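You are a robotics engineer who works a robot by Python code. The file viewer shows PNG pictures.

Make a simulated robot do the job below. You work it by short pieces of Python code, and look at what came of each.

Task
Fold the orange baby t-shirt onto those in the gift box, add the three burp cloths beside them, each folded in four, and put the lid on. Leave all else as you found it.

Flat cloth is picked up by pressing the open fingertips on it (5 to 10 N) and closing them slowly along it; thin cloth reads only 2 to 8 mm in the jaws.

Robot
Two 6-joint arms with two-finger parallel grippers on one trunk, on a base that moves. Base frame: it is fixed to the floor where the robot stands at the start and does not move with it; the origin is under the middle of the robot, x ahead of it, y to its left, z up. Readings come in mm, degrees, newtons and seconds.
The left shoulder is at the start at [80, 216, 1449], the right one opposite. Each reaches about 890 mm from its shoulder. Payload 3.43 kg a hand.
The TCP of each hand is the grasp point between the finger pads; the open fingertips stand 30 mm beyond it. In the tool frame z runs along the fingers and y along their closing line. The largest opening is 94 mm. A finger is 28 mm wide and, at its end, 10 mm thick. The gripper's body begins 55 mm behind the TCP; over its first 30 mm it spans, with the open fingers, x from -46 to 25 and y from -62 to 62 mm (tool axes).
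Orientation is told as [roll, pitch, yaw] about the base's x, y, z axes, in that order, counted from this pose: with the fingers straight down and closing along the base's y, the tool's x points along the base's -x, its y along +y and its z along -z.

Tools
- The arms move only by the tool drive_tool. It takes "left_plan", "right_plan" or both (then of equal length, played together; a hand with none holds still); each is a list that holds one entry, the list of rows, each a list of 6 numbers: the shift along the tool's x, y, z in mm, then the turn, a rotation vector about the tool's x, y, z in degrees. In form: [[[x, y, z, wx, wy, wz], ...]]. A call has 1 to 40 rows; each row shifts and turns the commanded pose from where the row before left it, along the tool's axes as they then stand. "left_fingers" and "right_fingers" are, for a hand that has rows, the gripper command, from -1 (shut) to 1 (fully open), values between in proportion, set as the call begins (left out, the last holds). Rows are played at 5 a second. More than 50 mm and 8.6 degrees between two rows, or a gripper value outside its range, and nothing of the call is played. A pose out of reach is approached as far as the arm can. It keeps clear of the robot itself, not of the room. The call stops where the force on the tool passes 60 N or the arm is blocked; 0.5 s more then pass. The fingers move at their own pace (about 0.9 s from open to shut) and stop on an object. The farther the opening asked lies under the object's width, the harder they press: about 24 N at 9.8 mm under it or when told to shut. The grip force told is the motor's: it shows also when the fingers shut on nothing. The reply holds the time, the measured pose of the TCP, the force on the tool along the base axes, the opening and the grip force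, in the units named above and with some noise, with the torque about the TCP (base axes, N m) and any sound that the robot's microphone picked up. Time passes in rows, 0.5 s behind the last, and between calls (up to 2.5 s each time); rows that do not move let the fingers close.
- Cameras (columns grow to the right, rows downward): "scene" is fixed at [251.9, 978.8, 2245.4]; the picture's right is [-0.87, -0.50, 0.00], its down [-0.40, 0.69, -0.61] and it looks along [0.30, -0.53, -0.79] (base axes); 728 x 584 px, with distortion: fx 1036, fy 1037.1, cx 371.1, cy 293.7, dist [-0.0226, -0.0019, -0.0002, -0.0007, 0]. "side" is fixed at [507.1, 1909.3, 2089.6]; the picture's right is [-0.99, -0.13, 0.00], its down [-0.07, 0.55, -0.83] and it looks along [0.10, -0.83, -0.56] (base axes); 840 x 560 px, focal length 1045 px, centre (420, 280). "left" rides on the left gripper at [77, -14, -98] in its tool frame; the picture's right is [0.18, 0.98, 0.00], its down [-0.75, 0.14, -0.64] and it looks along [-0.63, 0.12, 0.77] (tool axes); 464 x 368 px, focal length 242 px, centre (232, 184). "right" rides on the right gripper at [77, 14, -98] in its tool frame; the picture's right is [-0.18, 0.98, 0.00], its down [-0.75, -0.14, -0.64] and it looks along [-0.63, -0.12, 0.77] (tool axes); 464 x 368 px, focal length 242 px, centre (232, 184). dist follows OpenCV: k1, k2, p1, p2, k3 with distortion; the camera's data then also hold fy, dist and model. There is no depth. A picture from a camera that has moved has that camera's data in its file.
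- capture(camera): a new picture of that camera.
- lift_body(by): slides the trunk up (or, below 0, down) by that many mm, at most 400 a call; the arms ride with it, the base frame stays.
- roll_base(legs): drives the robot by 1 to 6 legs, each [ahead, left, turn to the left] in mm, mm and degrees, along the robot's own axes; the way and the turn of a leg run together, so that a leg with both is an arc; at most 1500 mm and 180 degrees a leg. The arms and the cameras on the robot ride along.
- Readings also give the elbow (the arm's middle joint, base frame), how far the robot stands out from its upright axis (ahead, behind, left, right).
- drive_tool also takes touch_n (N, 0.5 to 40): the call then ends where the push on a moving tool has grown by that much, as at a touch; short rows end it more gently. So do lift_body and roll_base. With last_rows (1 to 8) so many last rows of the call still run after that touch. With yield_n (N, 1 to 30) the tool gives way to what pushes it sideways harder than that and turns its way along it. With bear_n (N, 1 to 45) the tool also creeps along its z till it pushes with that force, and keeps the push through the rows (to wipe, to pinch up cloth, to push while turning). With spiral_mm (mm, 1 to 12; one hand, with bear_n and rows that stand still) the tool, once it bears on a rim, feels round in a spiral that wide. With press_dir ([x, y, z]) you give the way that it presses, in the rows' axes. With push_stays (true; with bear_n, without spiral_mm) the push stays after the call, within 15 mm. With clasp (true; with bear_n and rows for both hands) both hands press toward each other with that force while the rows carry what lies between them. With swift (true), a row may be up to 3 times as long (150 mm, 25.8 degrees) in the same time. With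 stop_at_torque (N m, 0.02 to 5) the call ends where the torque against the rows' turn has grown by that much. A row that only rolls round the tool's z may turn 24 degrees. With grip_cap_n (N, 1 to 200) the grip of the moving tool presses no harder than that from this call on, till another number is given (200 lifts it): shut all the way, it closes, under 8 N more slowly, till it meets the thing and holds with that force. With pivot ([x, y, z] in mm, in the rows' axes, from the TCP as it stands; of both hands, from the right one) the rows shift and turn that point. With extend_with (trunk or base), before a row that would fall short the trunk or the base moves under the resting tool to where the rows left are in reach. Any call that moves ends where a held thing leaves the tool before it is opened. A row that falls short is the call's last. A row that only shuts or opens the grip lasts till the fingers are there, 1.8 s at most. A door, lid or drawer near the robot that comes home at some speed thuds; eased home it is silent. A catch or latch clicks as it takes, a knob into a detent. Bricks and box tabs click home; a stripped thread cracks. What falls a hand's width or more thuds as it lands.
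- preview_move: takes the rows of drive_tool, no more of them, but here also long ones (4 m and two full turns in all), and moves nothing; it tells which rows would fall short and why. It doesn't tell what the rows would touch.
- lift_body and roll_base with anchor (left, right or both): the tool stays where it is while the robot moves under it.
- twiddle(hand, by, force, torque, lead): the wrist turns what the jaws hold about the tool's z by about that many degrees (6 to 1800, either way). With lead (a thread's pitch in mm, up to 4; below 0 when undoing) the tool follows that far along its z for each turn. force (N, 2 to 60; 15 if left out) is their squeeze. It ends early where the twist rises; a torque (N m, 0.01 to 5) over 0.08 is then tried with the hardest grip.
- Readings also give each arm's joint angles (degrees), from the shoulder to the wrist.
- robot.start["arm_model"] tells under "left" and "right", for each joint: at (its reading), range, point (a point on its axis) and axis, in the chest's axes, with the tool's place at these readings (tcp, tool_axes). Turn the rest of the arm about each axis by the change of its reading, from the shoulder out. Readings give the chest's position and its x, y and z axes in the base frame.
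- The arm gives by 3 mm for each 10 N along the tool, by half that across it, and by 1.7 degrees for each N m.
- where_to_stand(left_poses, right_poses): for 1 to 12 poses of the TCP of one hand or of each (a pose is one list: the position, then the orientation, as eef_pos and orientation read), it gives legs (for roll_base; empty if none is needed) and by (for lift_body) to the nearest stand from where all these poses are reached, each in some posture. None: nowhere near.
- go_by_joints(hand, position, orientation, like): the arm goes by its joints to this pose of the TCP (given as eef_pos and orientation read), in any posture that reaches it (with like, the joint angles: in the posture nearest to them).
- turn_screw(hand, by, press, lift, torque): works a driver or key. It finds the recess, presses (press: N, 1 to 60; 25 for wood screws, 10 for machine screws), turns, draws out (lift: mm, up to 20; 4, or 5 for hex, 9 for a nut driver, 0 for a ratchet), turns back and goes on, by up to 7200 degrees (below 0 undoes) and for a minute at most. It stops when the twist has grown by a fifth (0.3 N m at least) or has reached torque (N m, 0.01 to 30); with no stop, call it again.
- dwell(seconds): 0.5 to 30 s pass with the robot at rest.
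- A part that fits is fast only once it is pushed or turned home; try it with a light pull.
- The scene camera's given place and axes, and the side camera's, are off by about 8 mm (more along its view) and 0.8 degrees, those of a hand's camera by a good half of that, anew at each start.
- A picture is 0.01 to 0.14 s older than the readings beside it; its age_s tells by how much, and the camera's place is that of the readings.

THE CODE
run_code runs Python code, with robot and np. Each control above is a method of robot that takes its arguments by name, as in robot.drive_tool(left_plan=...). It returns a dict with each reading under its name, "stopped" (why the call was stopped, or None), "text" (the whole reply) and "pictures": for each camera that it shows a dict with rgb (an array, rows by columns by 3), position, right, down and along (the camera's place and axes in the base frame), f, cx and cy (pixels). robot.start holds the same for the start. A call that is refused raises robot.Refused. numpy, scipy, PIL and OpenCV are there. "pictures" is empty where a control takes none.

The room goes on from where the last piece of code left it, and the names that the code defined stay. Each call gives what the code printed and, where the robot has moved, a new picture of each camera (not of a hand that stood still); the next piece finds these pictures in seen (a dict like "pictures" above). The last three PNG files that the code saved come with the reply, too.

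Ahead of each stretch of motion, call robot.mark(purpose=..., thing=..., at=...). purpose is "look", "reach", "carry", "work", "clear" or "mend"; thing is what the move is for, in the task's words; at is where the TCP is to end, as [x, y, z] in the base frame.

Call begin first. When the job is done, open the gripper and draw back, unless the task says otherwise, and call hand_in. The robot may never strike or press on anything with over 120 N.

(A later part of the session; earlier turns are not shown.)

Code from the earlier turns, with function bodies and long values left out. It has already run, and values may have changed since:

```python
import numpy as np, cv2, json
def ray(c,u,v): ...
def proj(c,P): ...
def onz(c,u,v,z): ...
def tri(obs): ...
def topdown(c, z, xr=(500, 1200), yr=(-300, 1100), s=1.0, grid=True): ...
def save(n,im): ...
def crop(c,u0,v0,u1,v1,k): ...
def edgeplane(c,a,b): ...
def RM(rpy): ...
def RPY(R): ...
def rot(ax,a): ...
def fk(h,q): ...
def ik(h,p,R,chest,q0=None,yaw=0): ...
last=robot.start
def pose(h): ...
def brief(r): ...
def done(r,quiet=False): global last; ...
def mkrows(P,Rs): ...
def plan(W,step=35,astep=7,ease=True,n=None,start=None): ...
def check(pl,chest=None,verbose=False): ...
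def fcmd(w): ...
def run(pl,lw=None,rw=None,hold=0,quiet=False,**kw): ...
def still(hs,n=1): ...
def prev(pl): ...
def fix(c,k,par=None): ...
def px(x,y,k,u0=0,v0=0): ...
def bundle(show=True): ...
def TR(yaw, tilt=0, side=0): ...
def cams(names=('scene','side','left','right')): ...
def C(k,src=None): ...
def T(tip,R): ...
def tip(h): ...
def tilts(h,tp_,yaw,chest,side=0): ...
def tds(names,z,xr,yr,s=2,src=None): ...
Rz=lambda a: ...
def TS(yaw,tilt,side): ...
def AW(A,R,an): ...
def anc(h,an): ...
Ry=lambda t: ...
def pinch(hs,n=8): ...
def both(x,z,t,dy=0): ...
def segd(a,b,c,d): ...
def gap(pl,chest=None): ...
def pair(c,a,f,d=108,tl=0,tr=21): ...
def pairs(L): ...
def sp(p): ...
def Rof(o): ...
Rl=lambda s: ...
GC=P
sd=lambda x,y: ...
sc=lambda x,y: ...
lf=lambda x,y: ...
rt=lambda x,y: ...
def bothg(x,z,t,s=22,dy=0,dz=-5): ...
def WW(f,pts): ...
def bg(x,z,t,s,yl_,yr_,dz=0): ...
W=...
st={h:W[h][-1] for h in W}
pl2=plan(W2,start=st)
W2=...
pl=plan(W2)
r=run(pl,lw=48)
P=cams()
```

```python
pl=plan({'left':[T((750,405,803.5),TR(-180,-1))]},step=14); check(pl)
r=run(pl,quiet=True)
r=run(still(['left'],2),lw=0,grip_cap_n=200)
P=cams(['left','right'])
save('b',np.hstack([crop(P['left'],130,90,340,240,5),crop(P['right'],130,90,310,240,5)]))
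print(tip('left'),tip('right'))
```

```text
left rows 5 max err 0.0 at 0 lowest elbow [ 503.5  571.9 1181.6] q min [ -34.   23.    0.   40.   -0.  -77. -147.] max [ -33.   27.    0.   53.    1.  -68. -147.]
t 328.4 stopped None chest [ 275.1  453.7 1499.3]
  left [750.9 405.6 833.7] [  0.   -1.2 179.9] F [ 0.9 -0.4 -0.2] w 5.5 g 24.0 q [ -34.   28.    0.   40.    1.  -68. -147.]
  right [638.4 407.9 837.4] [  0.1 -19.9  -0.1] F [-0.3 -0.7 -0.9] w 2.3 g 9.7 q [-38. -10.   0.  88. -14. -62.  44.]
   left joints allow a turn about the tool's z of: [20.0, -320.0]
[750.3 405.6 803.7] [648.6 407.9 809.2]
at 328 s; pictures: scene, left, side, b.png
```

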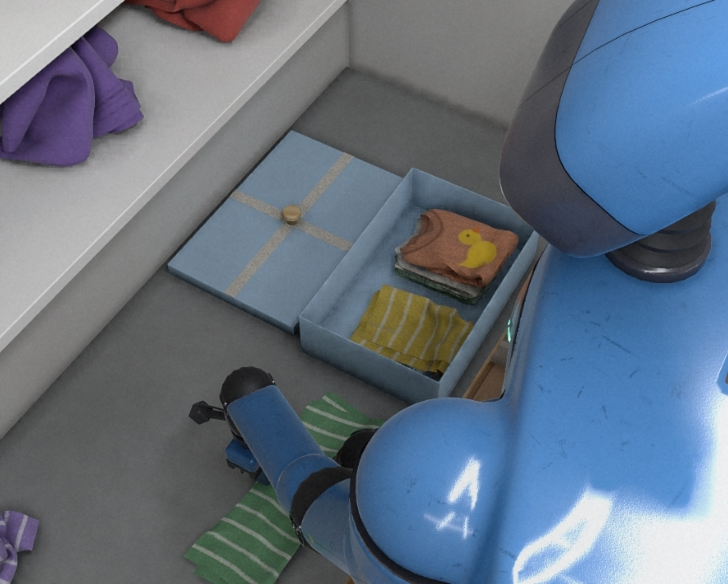

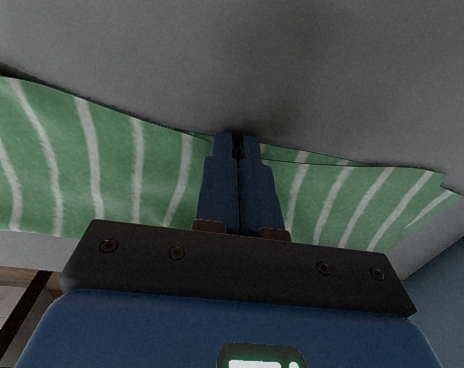

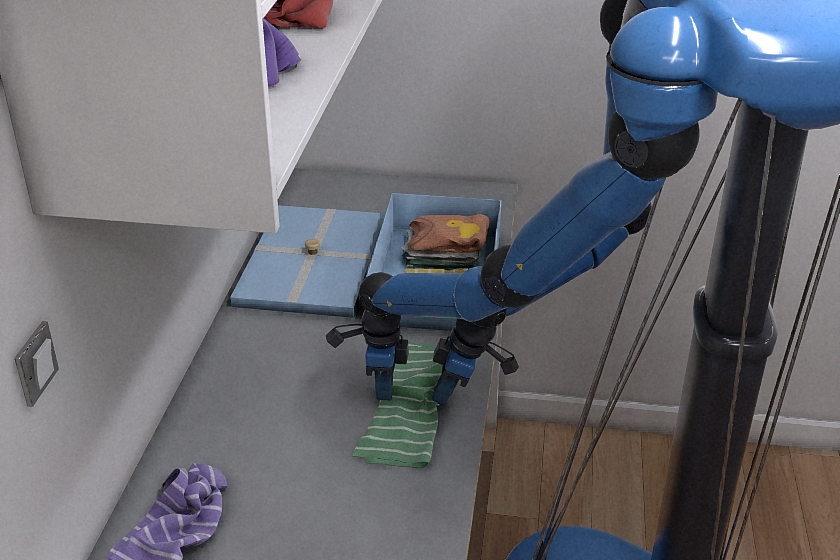

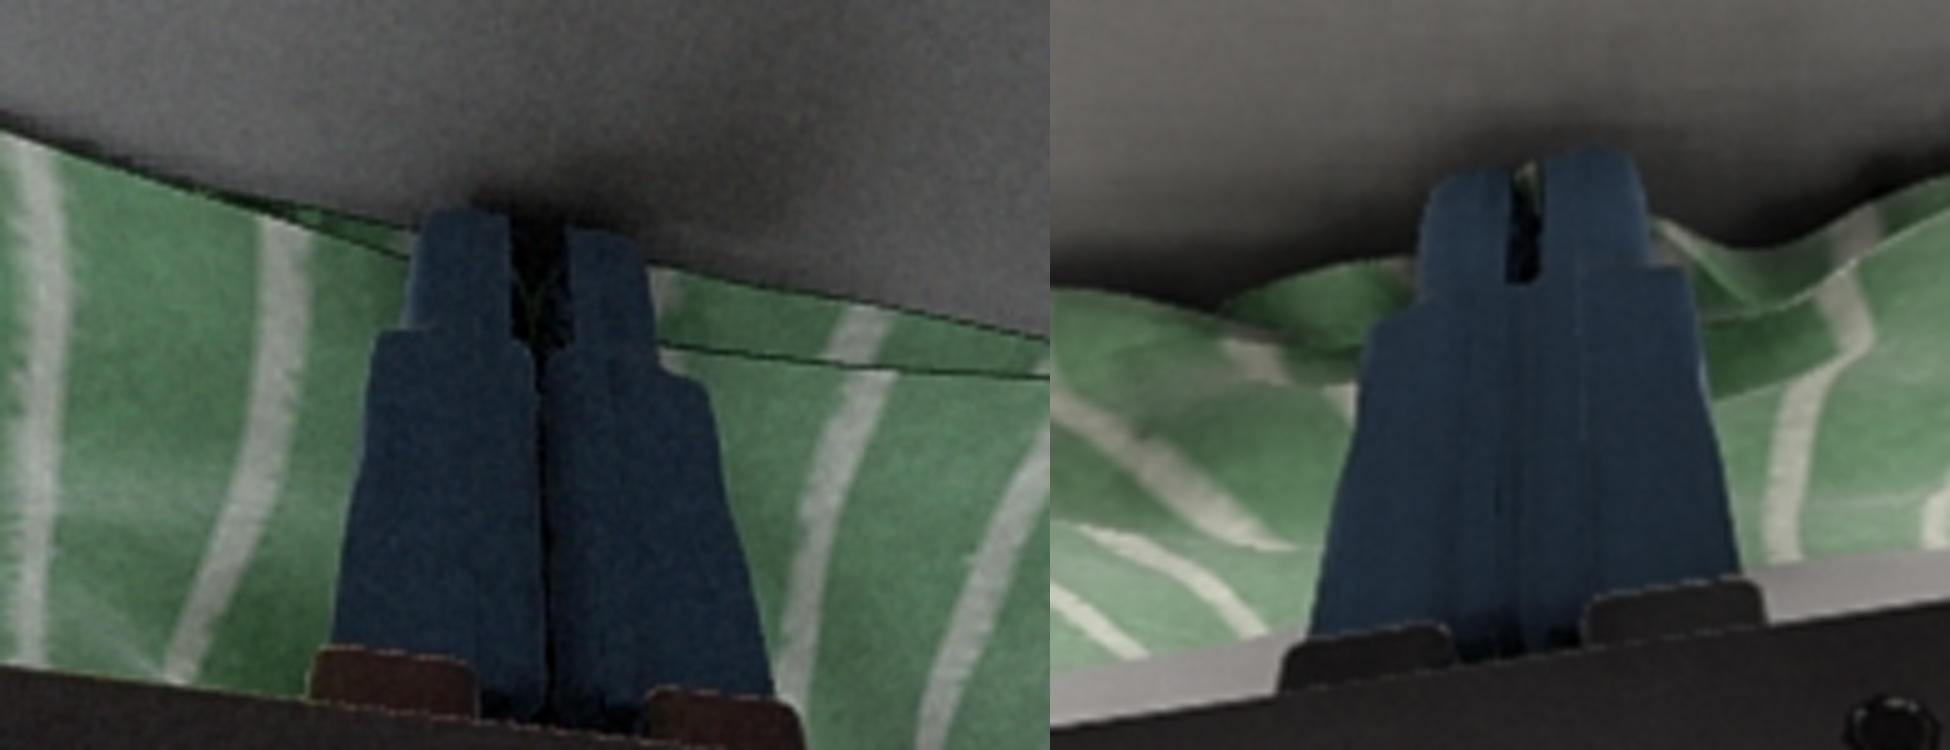

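```python
W=pairs([((701,407,835),0,0,105,1,19),((706,407,890),2,0,108,0,19),((713,406,945),11,0,110,0,18),((722,400,998),29,3,110,0,17),((742,368,1060),62,11,110,0,14),((765,320,1112),90,22,110,0,11)])
pl=plan(W,step=30); check(pl); gap(pl); prev(pl)
robot.mark(purpose='carry',thing='green burp cloth',at=[755,320,1140])
r=run(pl)
P=cams()
save('a',np.hstack([crop(P['scene'],180,200,420,480,3),crop(P['side'],280,180,520,460,3)]))
save('b',np.hstack([crop(P['left'],0,0,464,300,2),crop(P['right'],0,0,464,300,2)]))
```

```text
left rows 19 max err 0.0 at 16 lowest elbow [ 479.   583.1 1168.3] q min [ -43.   19.    0.   39.  -15. -110. -147.] max [-31.  28.   0. 106.   1. -68. -55.]
right rows 19 max err 0.0 at 19 lowest elbow [ 353.3  237.9 1135.2] q min [ -38.  -13.    0.   88.  -14. -110.  -88.] max [  3.   4.   0. 128.  13. -62.  43.]
gap fore-fore 111 fore-hand 111 hand-hand 129
every row is in reach
t 335.4 stopped None chest [ 275.   453.7 1499.3]
  left [ 752.7  376.4 1139.3] [ 22.2  -0.2 -90.2] F [ 0.8 -0.8  0.6] w 5.1 g 24.1 q [ -42.   20.    0.  107.  -15. -109.  -55.]
  right [ 754.3  260.  1139.4] [-22.2 -10.4  94.1] F [-1.7 -1.1 -1.1] w 2.2 g 9.7 q [   3.    4.    0.  128.   13. -110.  -88.]
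   left joints allow a turn about the tool's z of: [110.0, -220.0] | right joints allow a turn about the tool's z of: [260.0, -80.0]
at 336 s; pictures: scene, right, left, side, a.png, b.png
```

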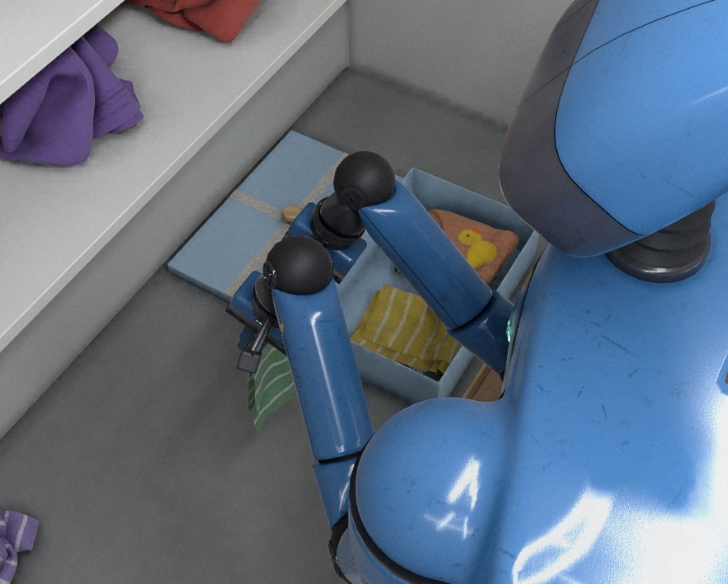

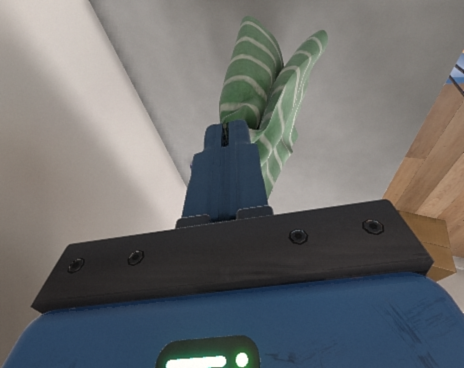

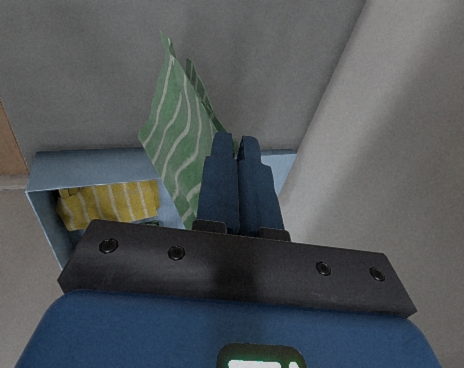

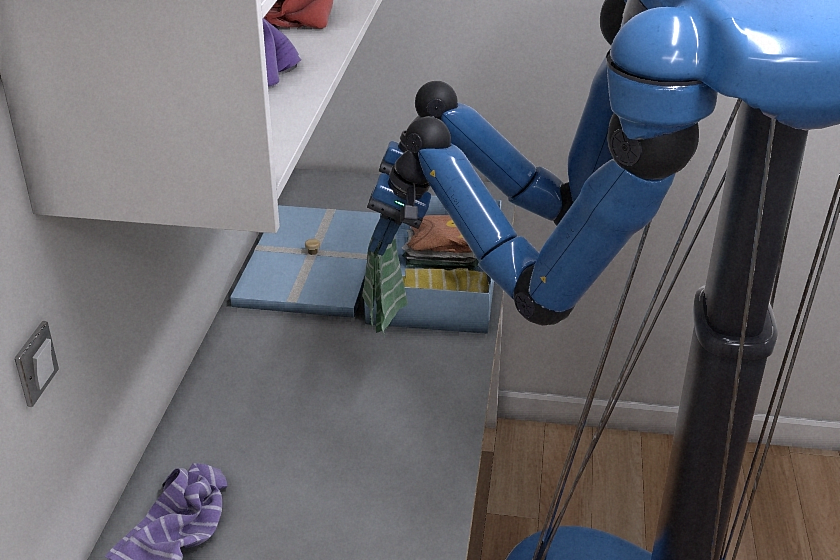

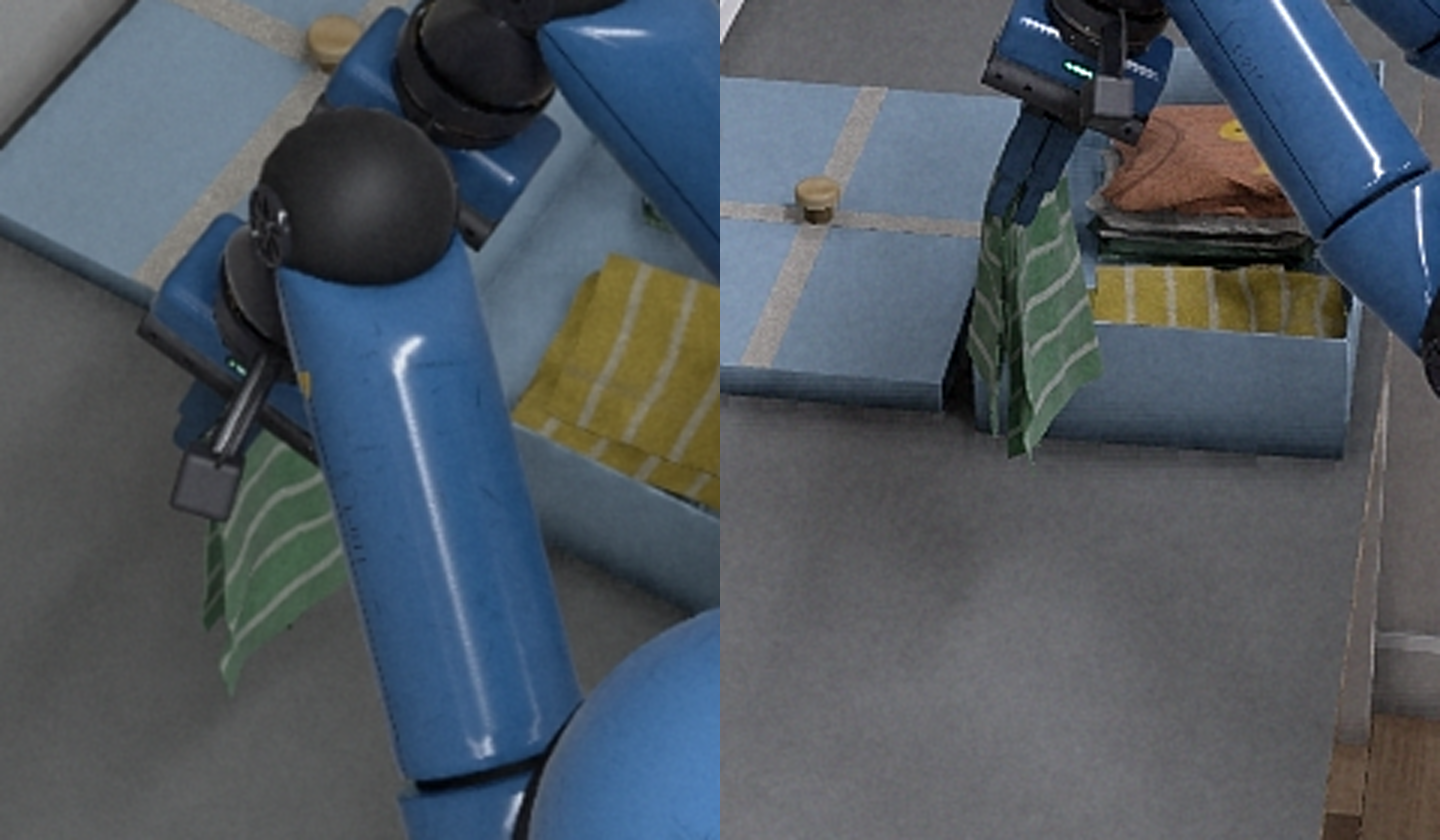

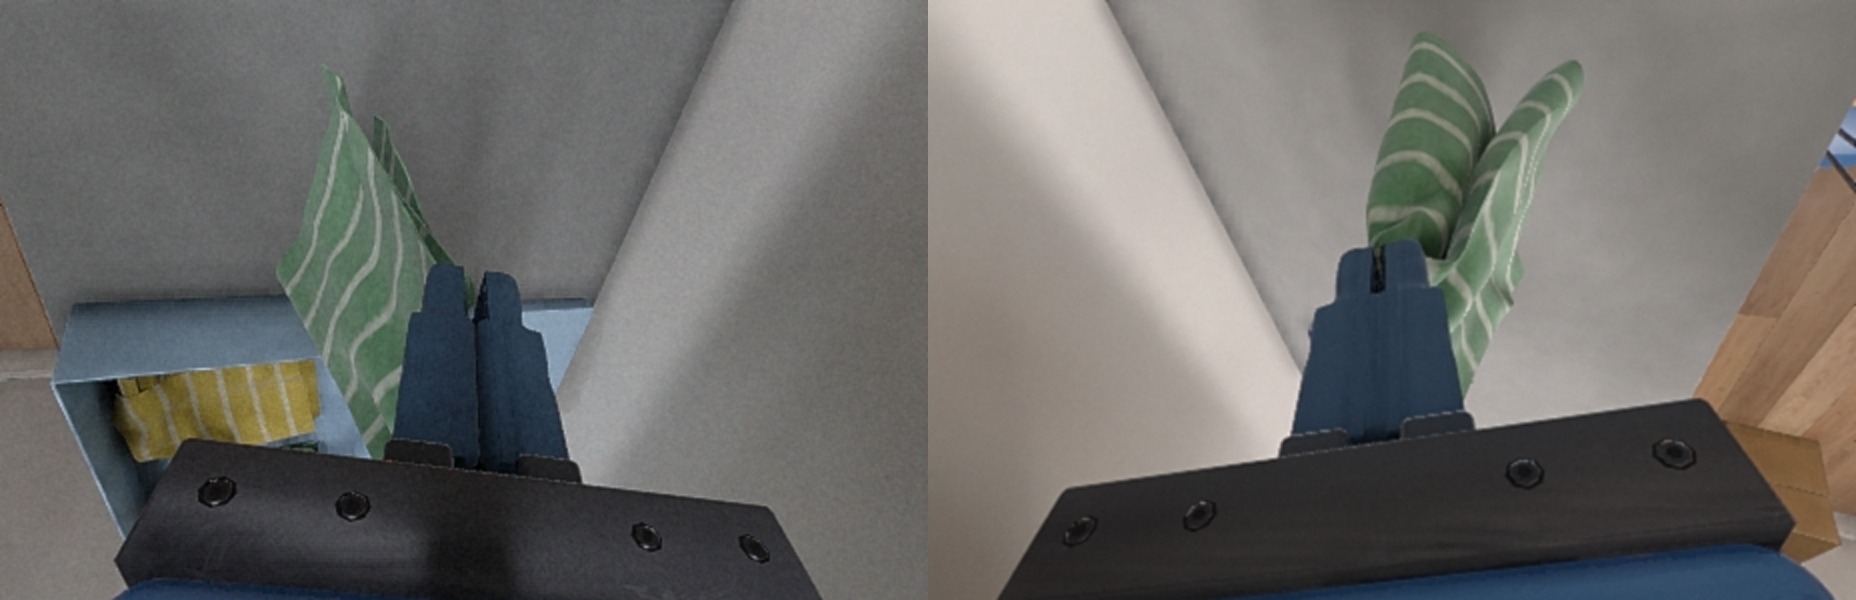

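```python
cs,cd,cl,cr=[C(k,P) for k in ['scene','side','left','right']]
sd=lambda x,y:(cd,*px(x-720,y,3,280,180)); sc=lambda x,y:(cs,*px(x,y,3,180,200)); lf=lambda x,y:(cl,*px(x,y,2)); rt=lambda x,y:(cr,*px(x-928,y,2))
print('near open',tri([sd(1032,462),lf(325,66),sc(231,694)]))
print('far open',tri([sd(995,433),lf(378,117),sc(207,630)]))
print('near crease',tri([sd(1100,375),lf(277,272),rt(1578,62)]))
print('far crease',tri([sd(968,345),rt(1422,33)]))
robot.mark(purpose='carry',thing='green burp cloth',at=[755,56,1140])
r=done(robot.roll_base(legs=[[0,-262,0]]))
print(tip('left'),tip('right'),last['robot x, y, heading'])
r=done(robot.dwell(seconds=.8),True)
P=cams()
save('b',np.hstack([crop(P['left'],0,0,464,300,2),crop(P['right'],0,0,464,300,2)]))
save('a',np.hstack([crop(P['scene'],260,120,500,380,3),crop(P['side'],300,80,540,340,3)]))
```

```text
near open (array([749. , 407.1, 950.7]), [1.6, 1.7, 1.1])
far open (array([775.3, 387.2, 956. ]), [0.9, 1.5, 0.6])
near crease (array([725.9, 279.7, 928.4]), [0.3, 5.0, 4.7])
far crease (array([813. , 260. , 929.7]), [2.2, 2.2])
t 337.9 stopped None chest [ 276.   194.5 1499.3]
  left [ 753.8  116.9 1139.5] [ 22.2  -0.3 -90.1] F [ 1.2 -2.  -0.1] w 3.5 g 23.5 q [ -42.   20.    0.  107.  -15. -109.  -55.]
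  right [ 755.5    1.  1139.8] [-22.1 -10.   94.1] F [-0.2 -1.3 -1.2] w 2.2 g 9.5 q [   3.    4.    0.  128.   13. -110.  -88.]
[ 765.1  116.7 1111.7] [ 766.4    6.6 1112.4] [278.5, 190.3, 0.0]
at 339 s; pictures: scene, right, left, side, b.png, a.png
```

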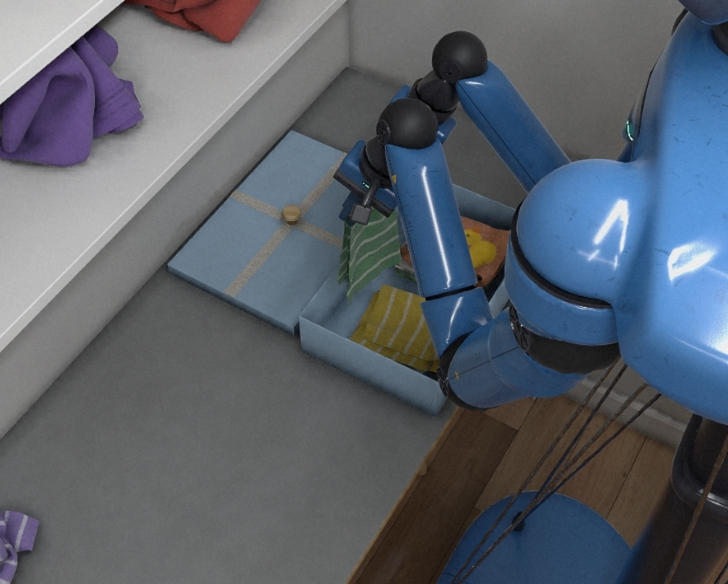

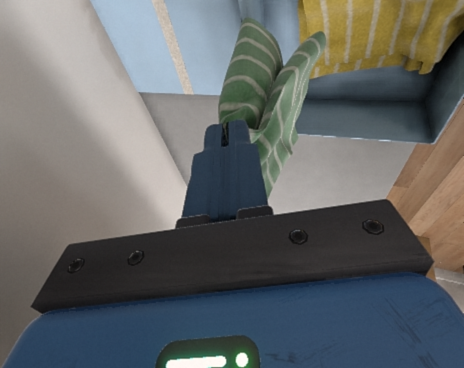

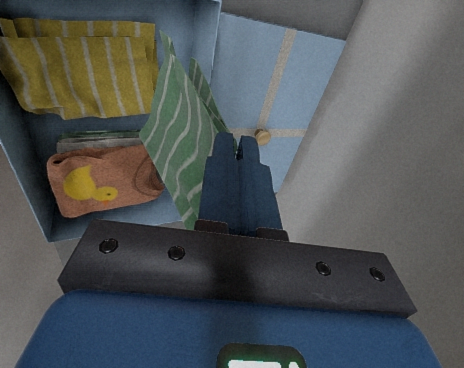

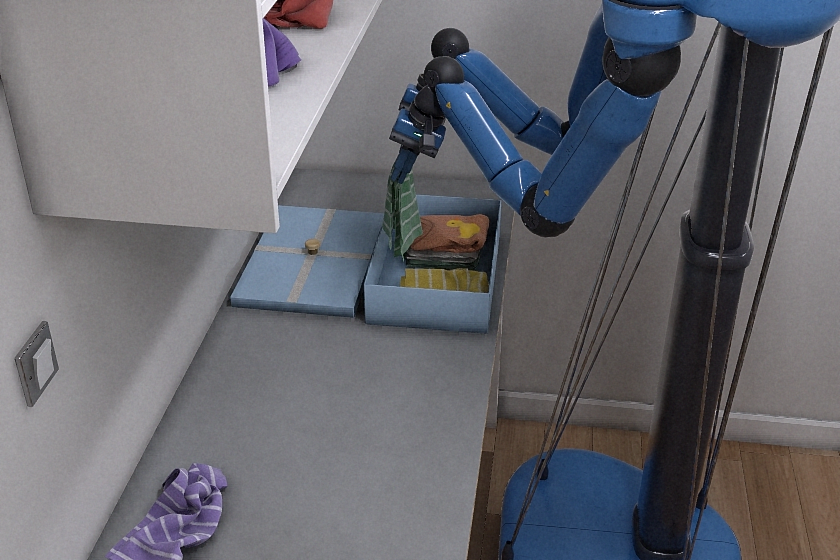

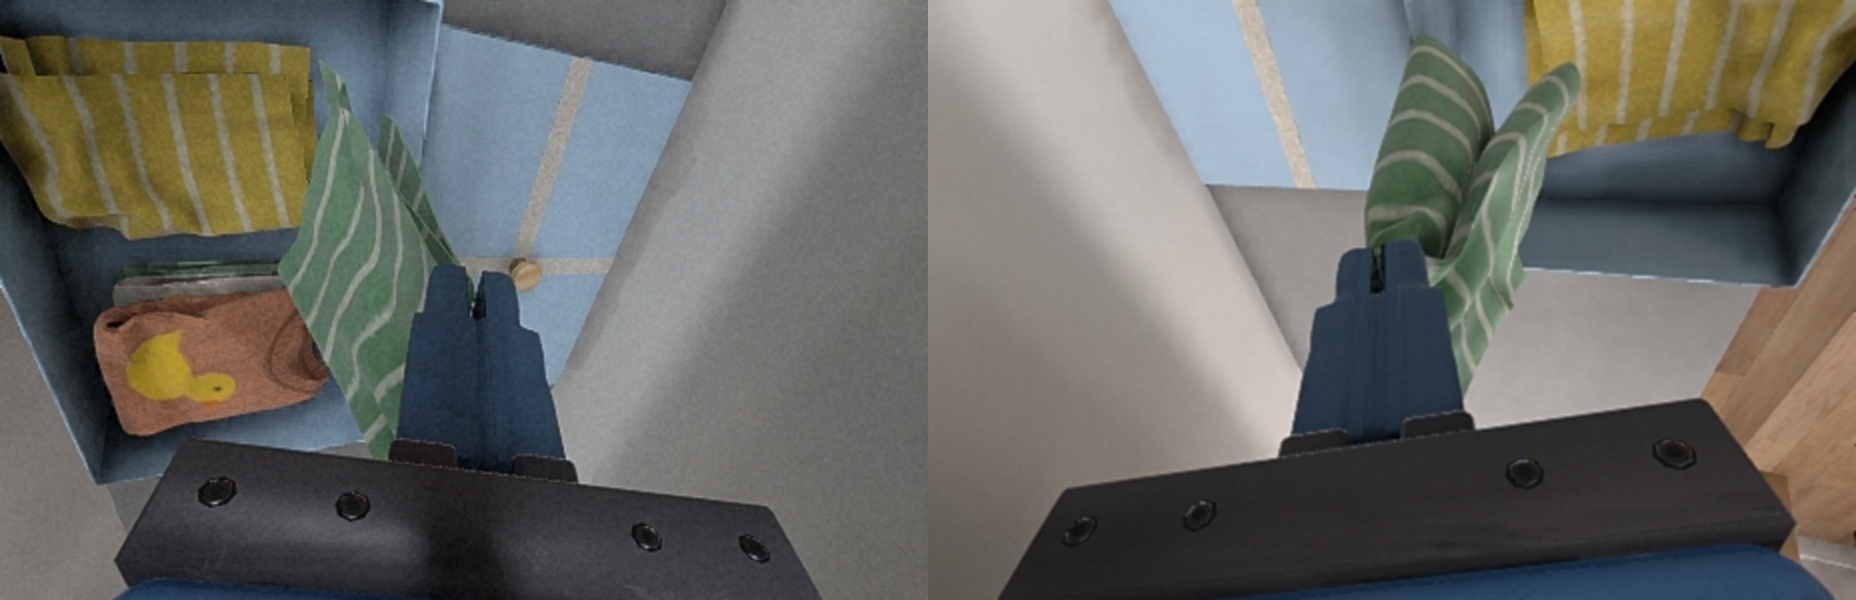

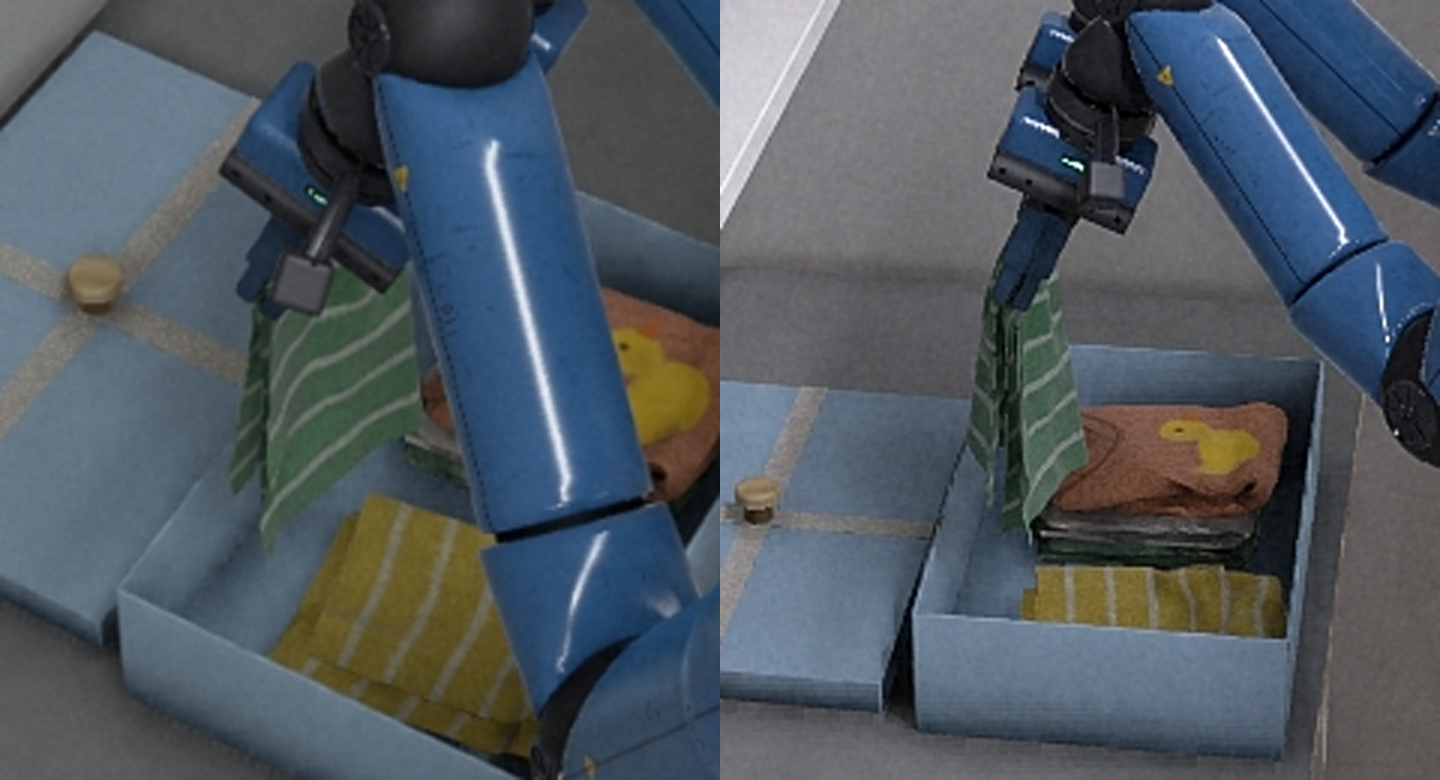

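```python
yc=54
W=pairs([((753,58,1085),90,21,110,0,11),((757,yc,1045),90,20,110,0,11),((792,yc,1018),90,20,110,0,11),((817,yc,997),90,20,110,0,11)])
pl=plan(W,step=24); check(pl); gap(pl)
robot.mark(purpose='carry',thing='green burp cloth',at=[610,54,870])
r=run(pl,quiet=True)
P1_=cams()
W=pairs([((803,yc,986),90,20,110,0,11),((762,yc,979),90,19,110,0,11),((710,yc,960),90,16,110,0,11),((664,yc,925),90,12,110,0,11),((631,yc,884),90,8,110,0,11),((616,yc,856),90,7,110,0,10),((614,yc,840),90,6,110,0,10)])
pl=plan(W,step=22); check(pl); gap(pl)
if not r['stopped'] and min(r['left_width'],r['right_width'])>1: r=run(pl)
P=cams()
save('b',np.hstack([crop(P['left'],0,0,464,300,2),crop(P['right'],0,0,464,300,2)]))
save('a',np.hstack([crop(P['scene'],260,160,500,420,3),crop(P['side'],300,120,540,380,3)]))
save('c',np.hstack([crop(P1_['left'],0,0,464,300,2),crop(P1_['right'],0,0,464,300,2)]))
```

```text
left rows 8 max err 0.0 at 8 lowest elbow [ 455.1  315.  1161.8] q min [ -43.   16.    0.   83.  -15. -109.  -55.] max [-38.  22.   0. 107. -12. -88. -51.]
right rows 8 max err 0.0 at 4 lowest elbow [ 384.7  -25.5 1136.3] q min [   3.   -1.    0.  104.   12. -110.  -93.] max [  4.   5.   0. 128.  13. -90. -88.]
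gap fore-fore 154 fore-hand 152 hand-hand 129
left rows 14 max err 0.0 at 3 lowest elbow [ 393.5  358.3 1140.6] q min [-52.   4.   0.  80. -13. -92. -54.] max [-38.  22.   0.  94.  -5. -81. -37.]
right rows 14 max err 0.0 at 2 lowest elbow [ 365.   -24.4 1135.3] q min [  4. -19.   0. 101.  11. -90. -97.] max [  5.   5.   0. 115.  12. -78. -93.]
gap fore-fore 150 fore-hand 148 hand-hand 127
t 344.8 stopped None chest [ 275.8  191.6 1499.4]
  left [610.7 108.8 869.9] [  6.   -0.1 -89.7] F [ 1.1 -1.7  0. ] w 3.5 g 23.8 q [-52.   5.   0.  80.  -5. -81. -37.]
  right [610.4  -7.  868.9] [-6.4 -9.7 91.1] F [-0.8 -0.7  0.2] w 2.2 g 9.9 q [  5. -18.   0. 102.  10. -78. -97.]
   left joints allow a turn about the tool's z of: [130.0, -210.0] | right joints allow a turn about the tool's z of: [260.0, -70.0]
at 345 s; pictures: scene, right, left, side, b.png, a.png, c.png
```

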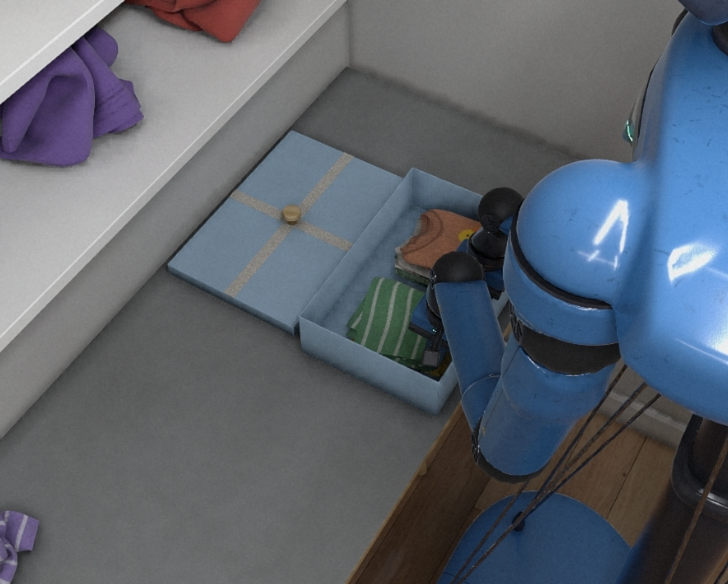

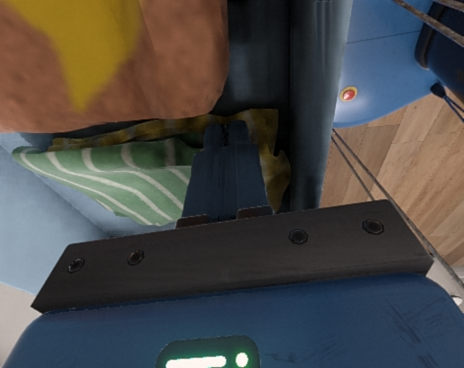

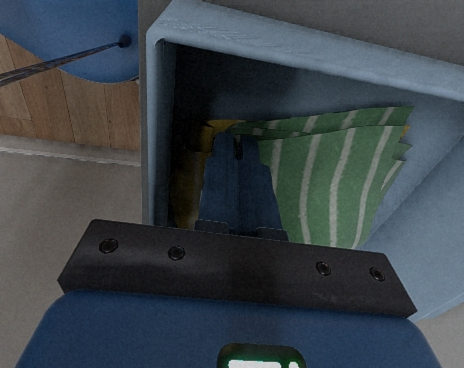

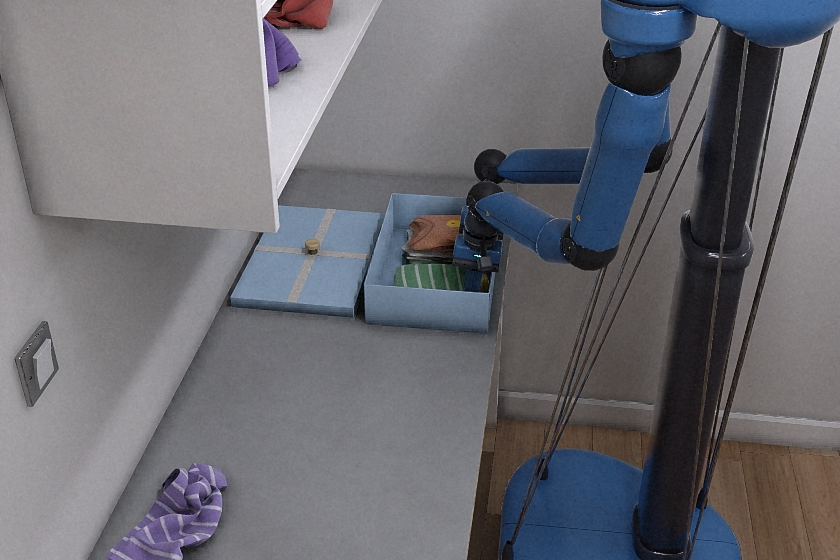

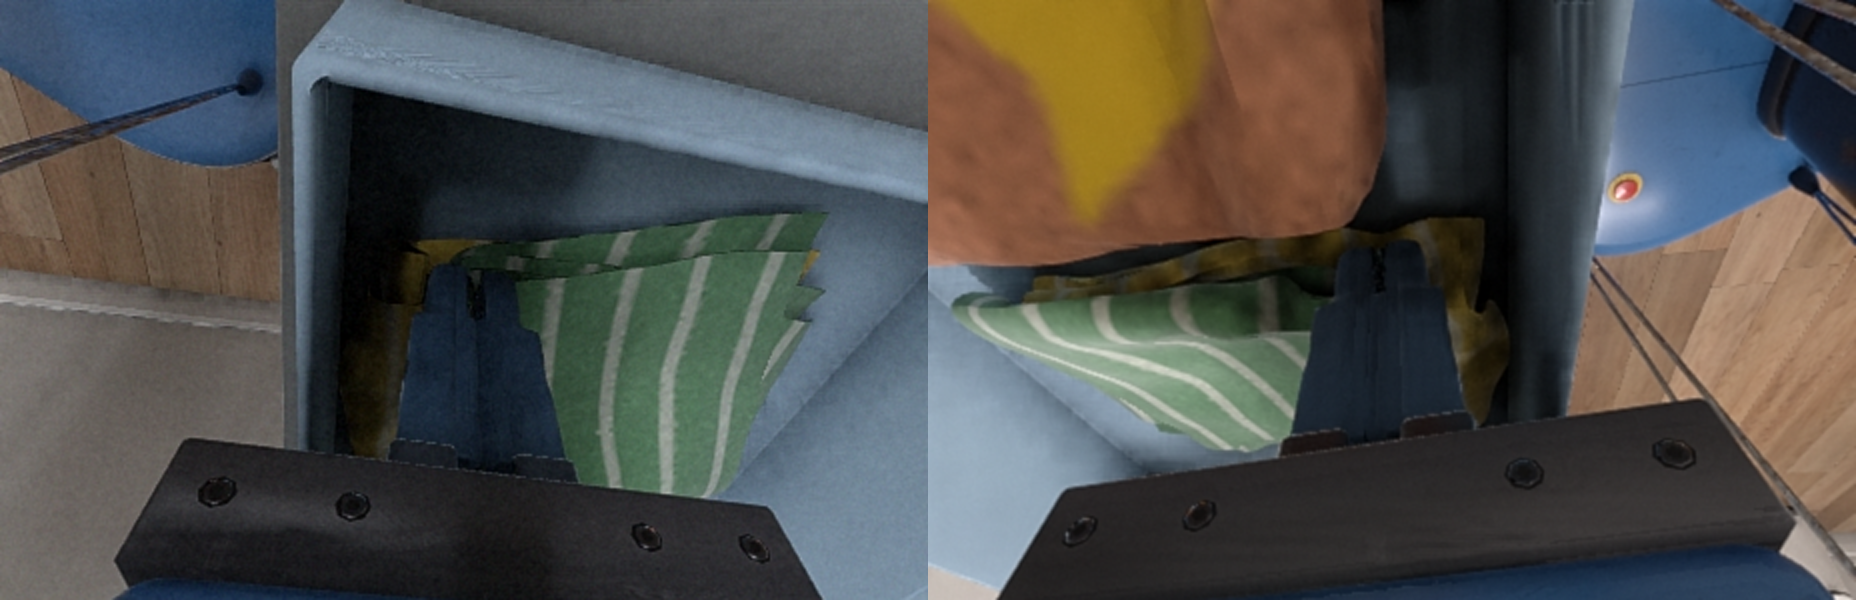

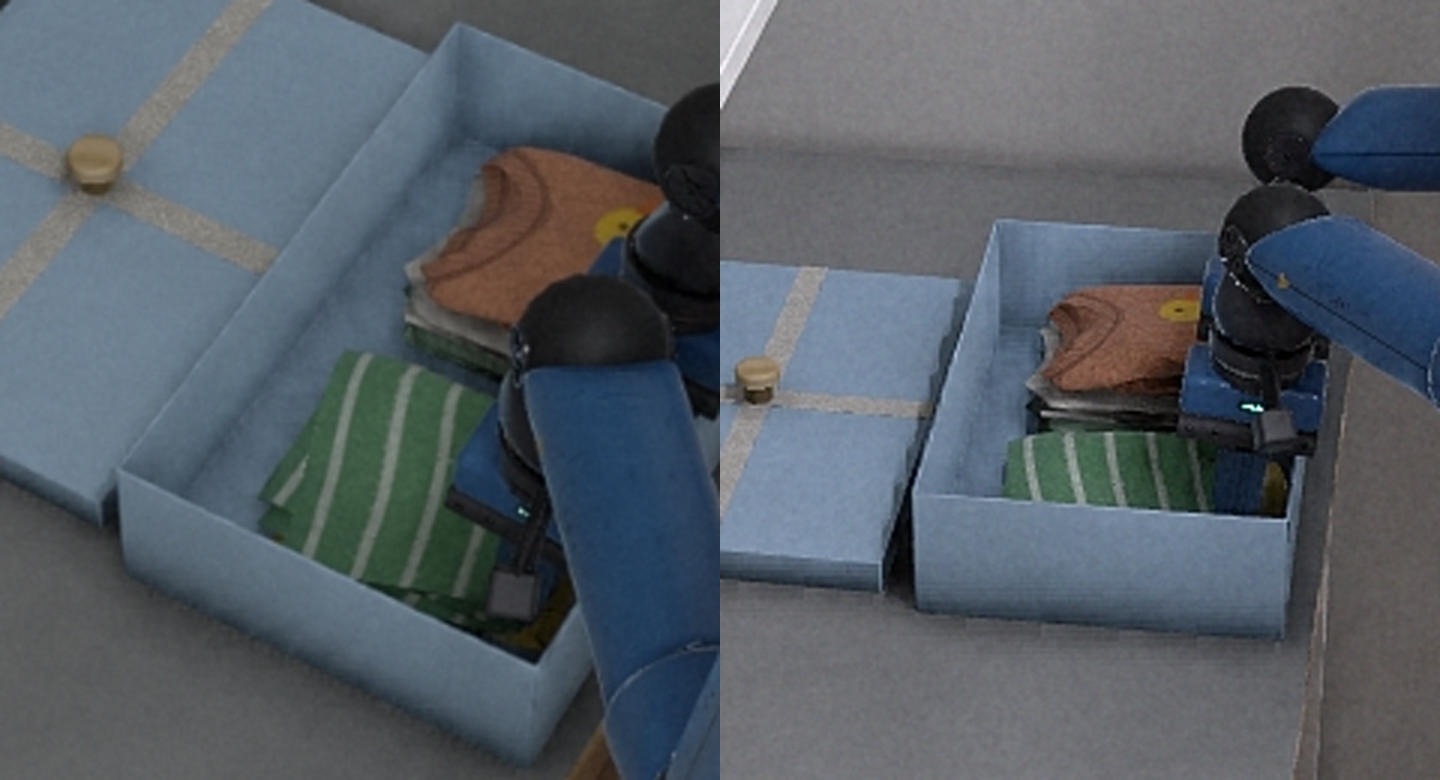

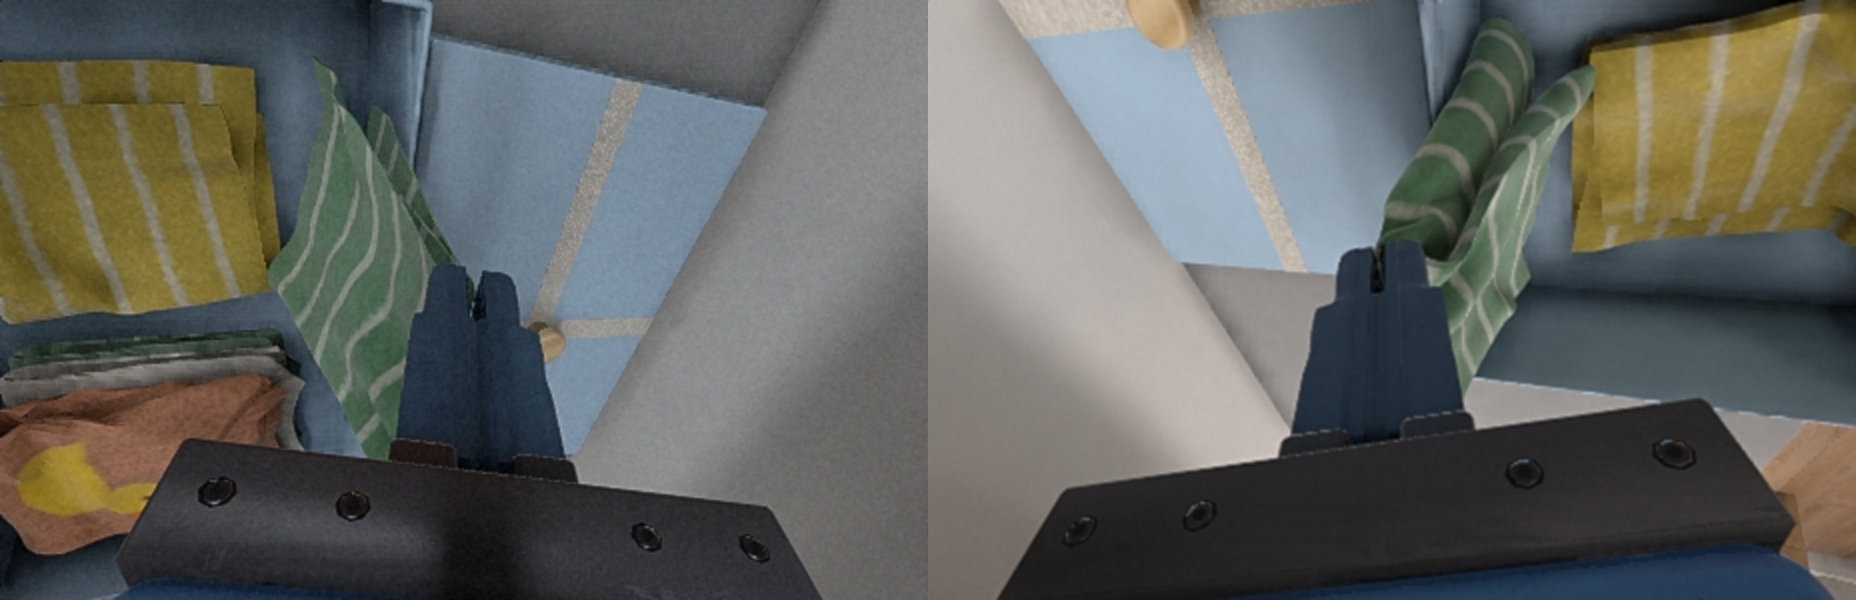

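```python
robot.mark(purpose='clear',thing='green burp cloth',at=[660,130,1010])
W=pairs([((611,yc,839),90,7,110,0,10),((609,yc,841),90,7,110,0,10)])
r=run(plan(W,n=3,ease=False),lw=24,rw=24,quiet=True)
W={'left':[T((606,109,880),TR(-90,6)),T((620,135,938),TR(-88,5)),T((690,290,990),TR(-70,10))],
   'right':[pair((606,yc,880),90,6,110,0,10)[1],pair((620,yc,938),90,5,110,0,8)[1],T((665,-5,985),TR(90,8))]}
pl=plan(W,step=40); check(pl); gap(pl)
r=run(pl)
P=cams(); GD=P
save('b',np.hstack([crop(P['left'],0,0,464,300,2),crop(P['right'],0,0,464,300,2)]))
save('a',np.hstack([crop(GC['left'],270,0,390,120,7),crop(P['side'],100,445,240,560,7)[:805].repeat(1,0) if False else cv2.resize(crop(P['side'],100,440,240,560,7),(980,840))]))
```

```text
left rows 9 max err 0.0 at 9 lowest elbow [ 363.2  404.1 1135.3] q min [ -53.   -4.    0.   81.   -6. -105.  -49.] max [-22.   4.   0. 117.  -4. -81. -37.]
right rows 9 max err 0.0 at 5 lowest elbow [ 323.8  -26.  1136.6] q min [  -4.  -20.    0.  103.   -1. -104.  -97.] max [  5. -11.   0. 123.  11. -78. -86.]
gap fore-fore 149 fore-hand 147 hand-hand 126
t 348.1 stopped None chest [ 275.9  191.3 1499.3]
  left [ 683.4  290.3 1019.6] [  9.5  -3.3 -70. ] F [ 0.2 -1.2 -0.3] w 23.5 g 0.2 q [ -22.   -5.    0.  117.   -4. -103.  -49.]
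  right [ 661.1   -5.3 1014.9] [-7.7 -0.2 89.9] F [-1.5 -0.8 -1.1] w 24.2 g 0.0 q [  -4.  -11.    0.  122.   -0. -104.  -86.]
   left joints allow a turn about the tool's z of: [120.0, -220.0] | right joints allow a turn about the tool's z of: [250.0, -80.0]
at 348 s; pictures: scene, right, left, side, b.png, a.png
```

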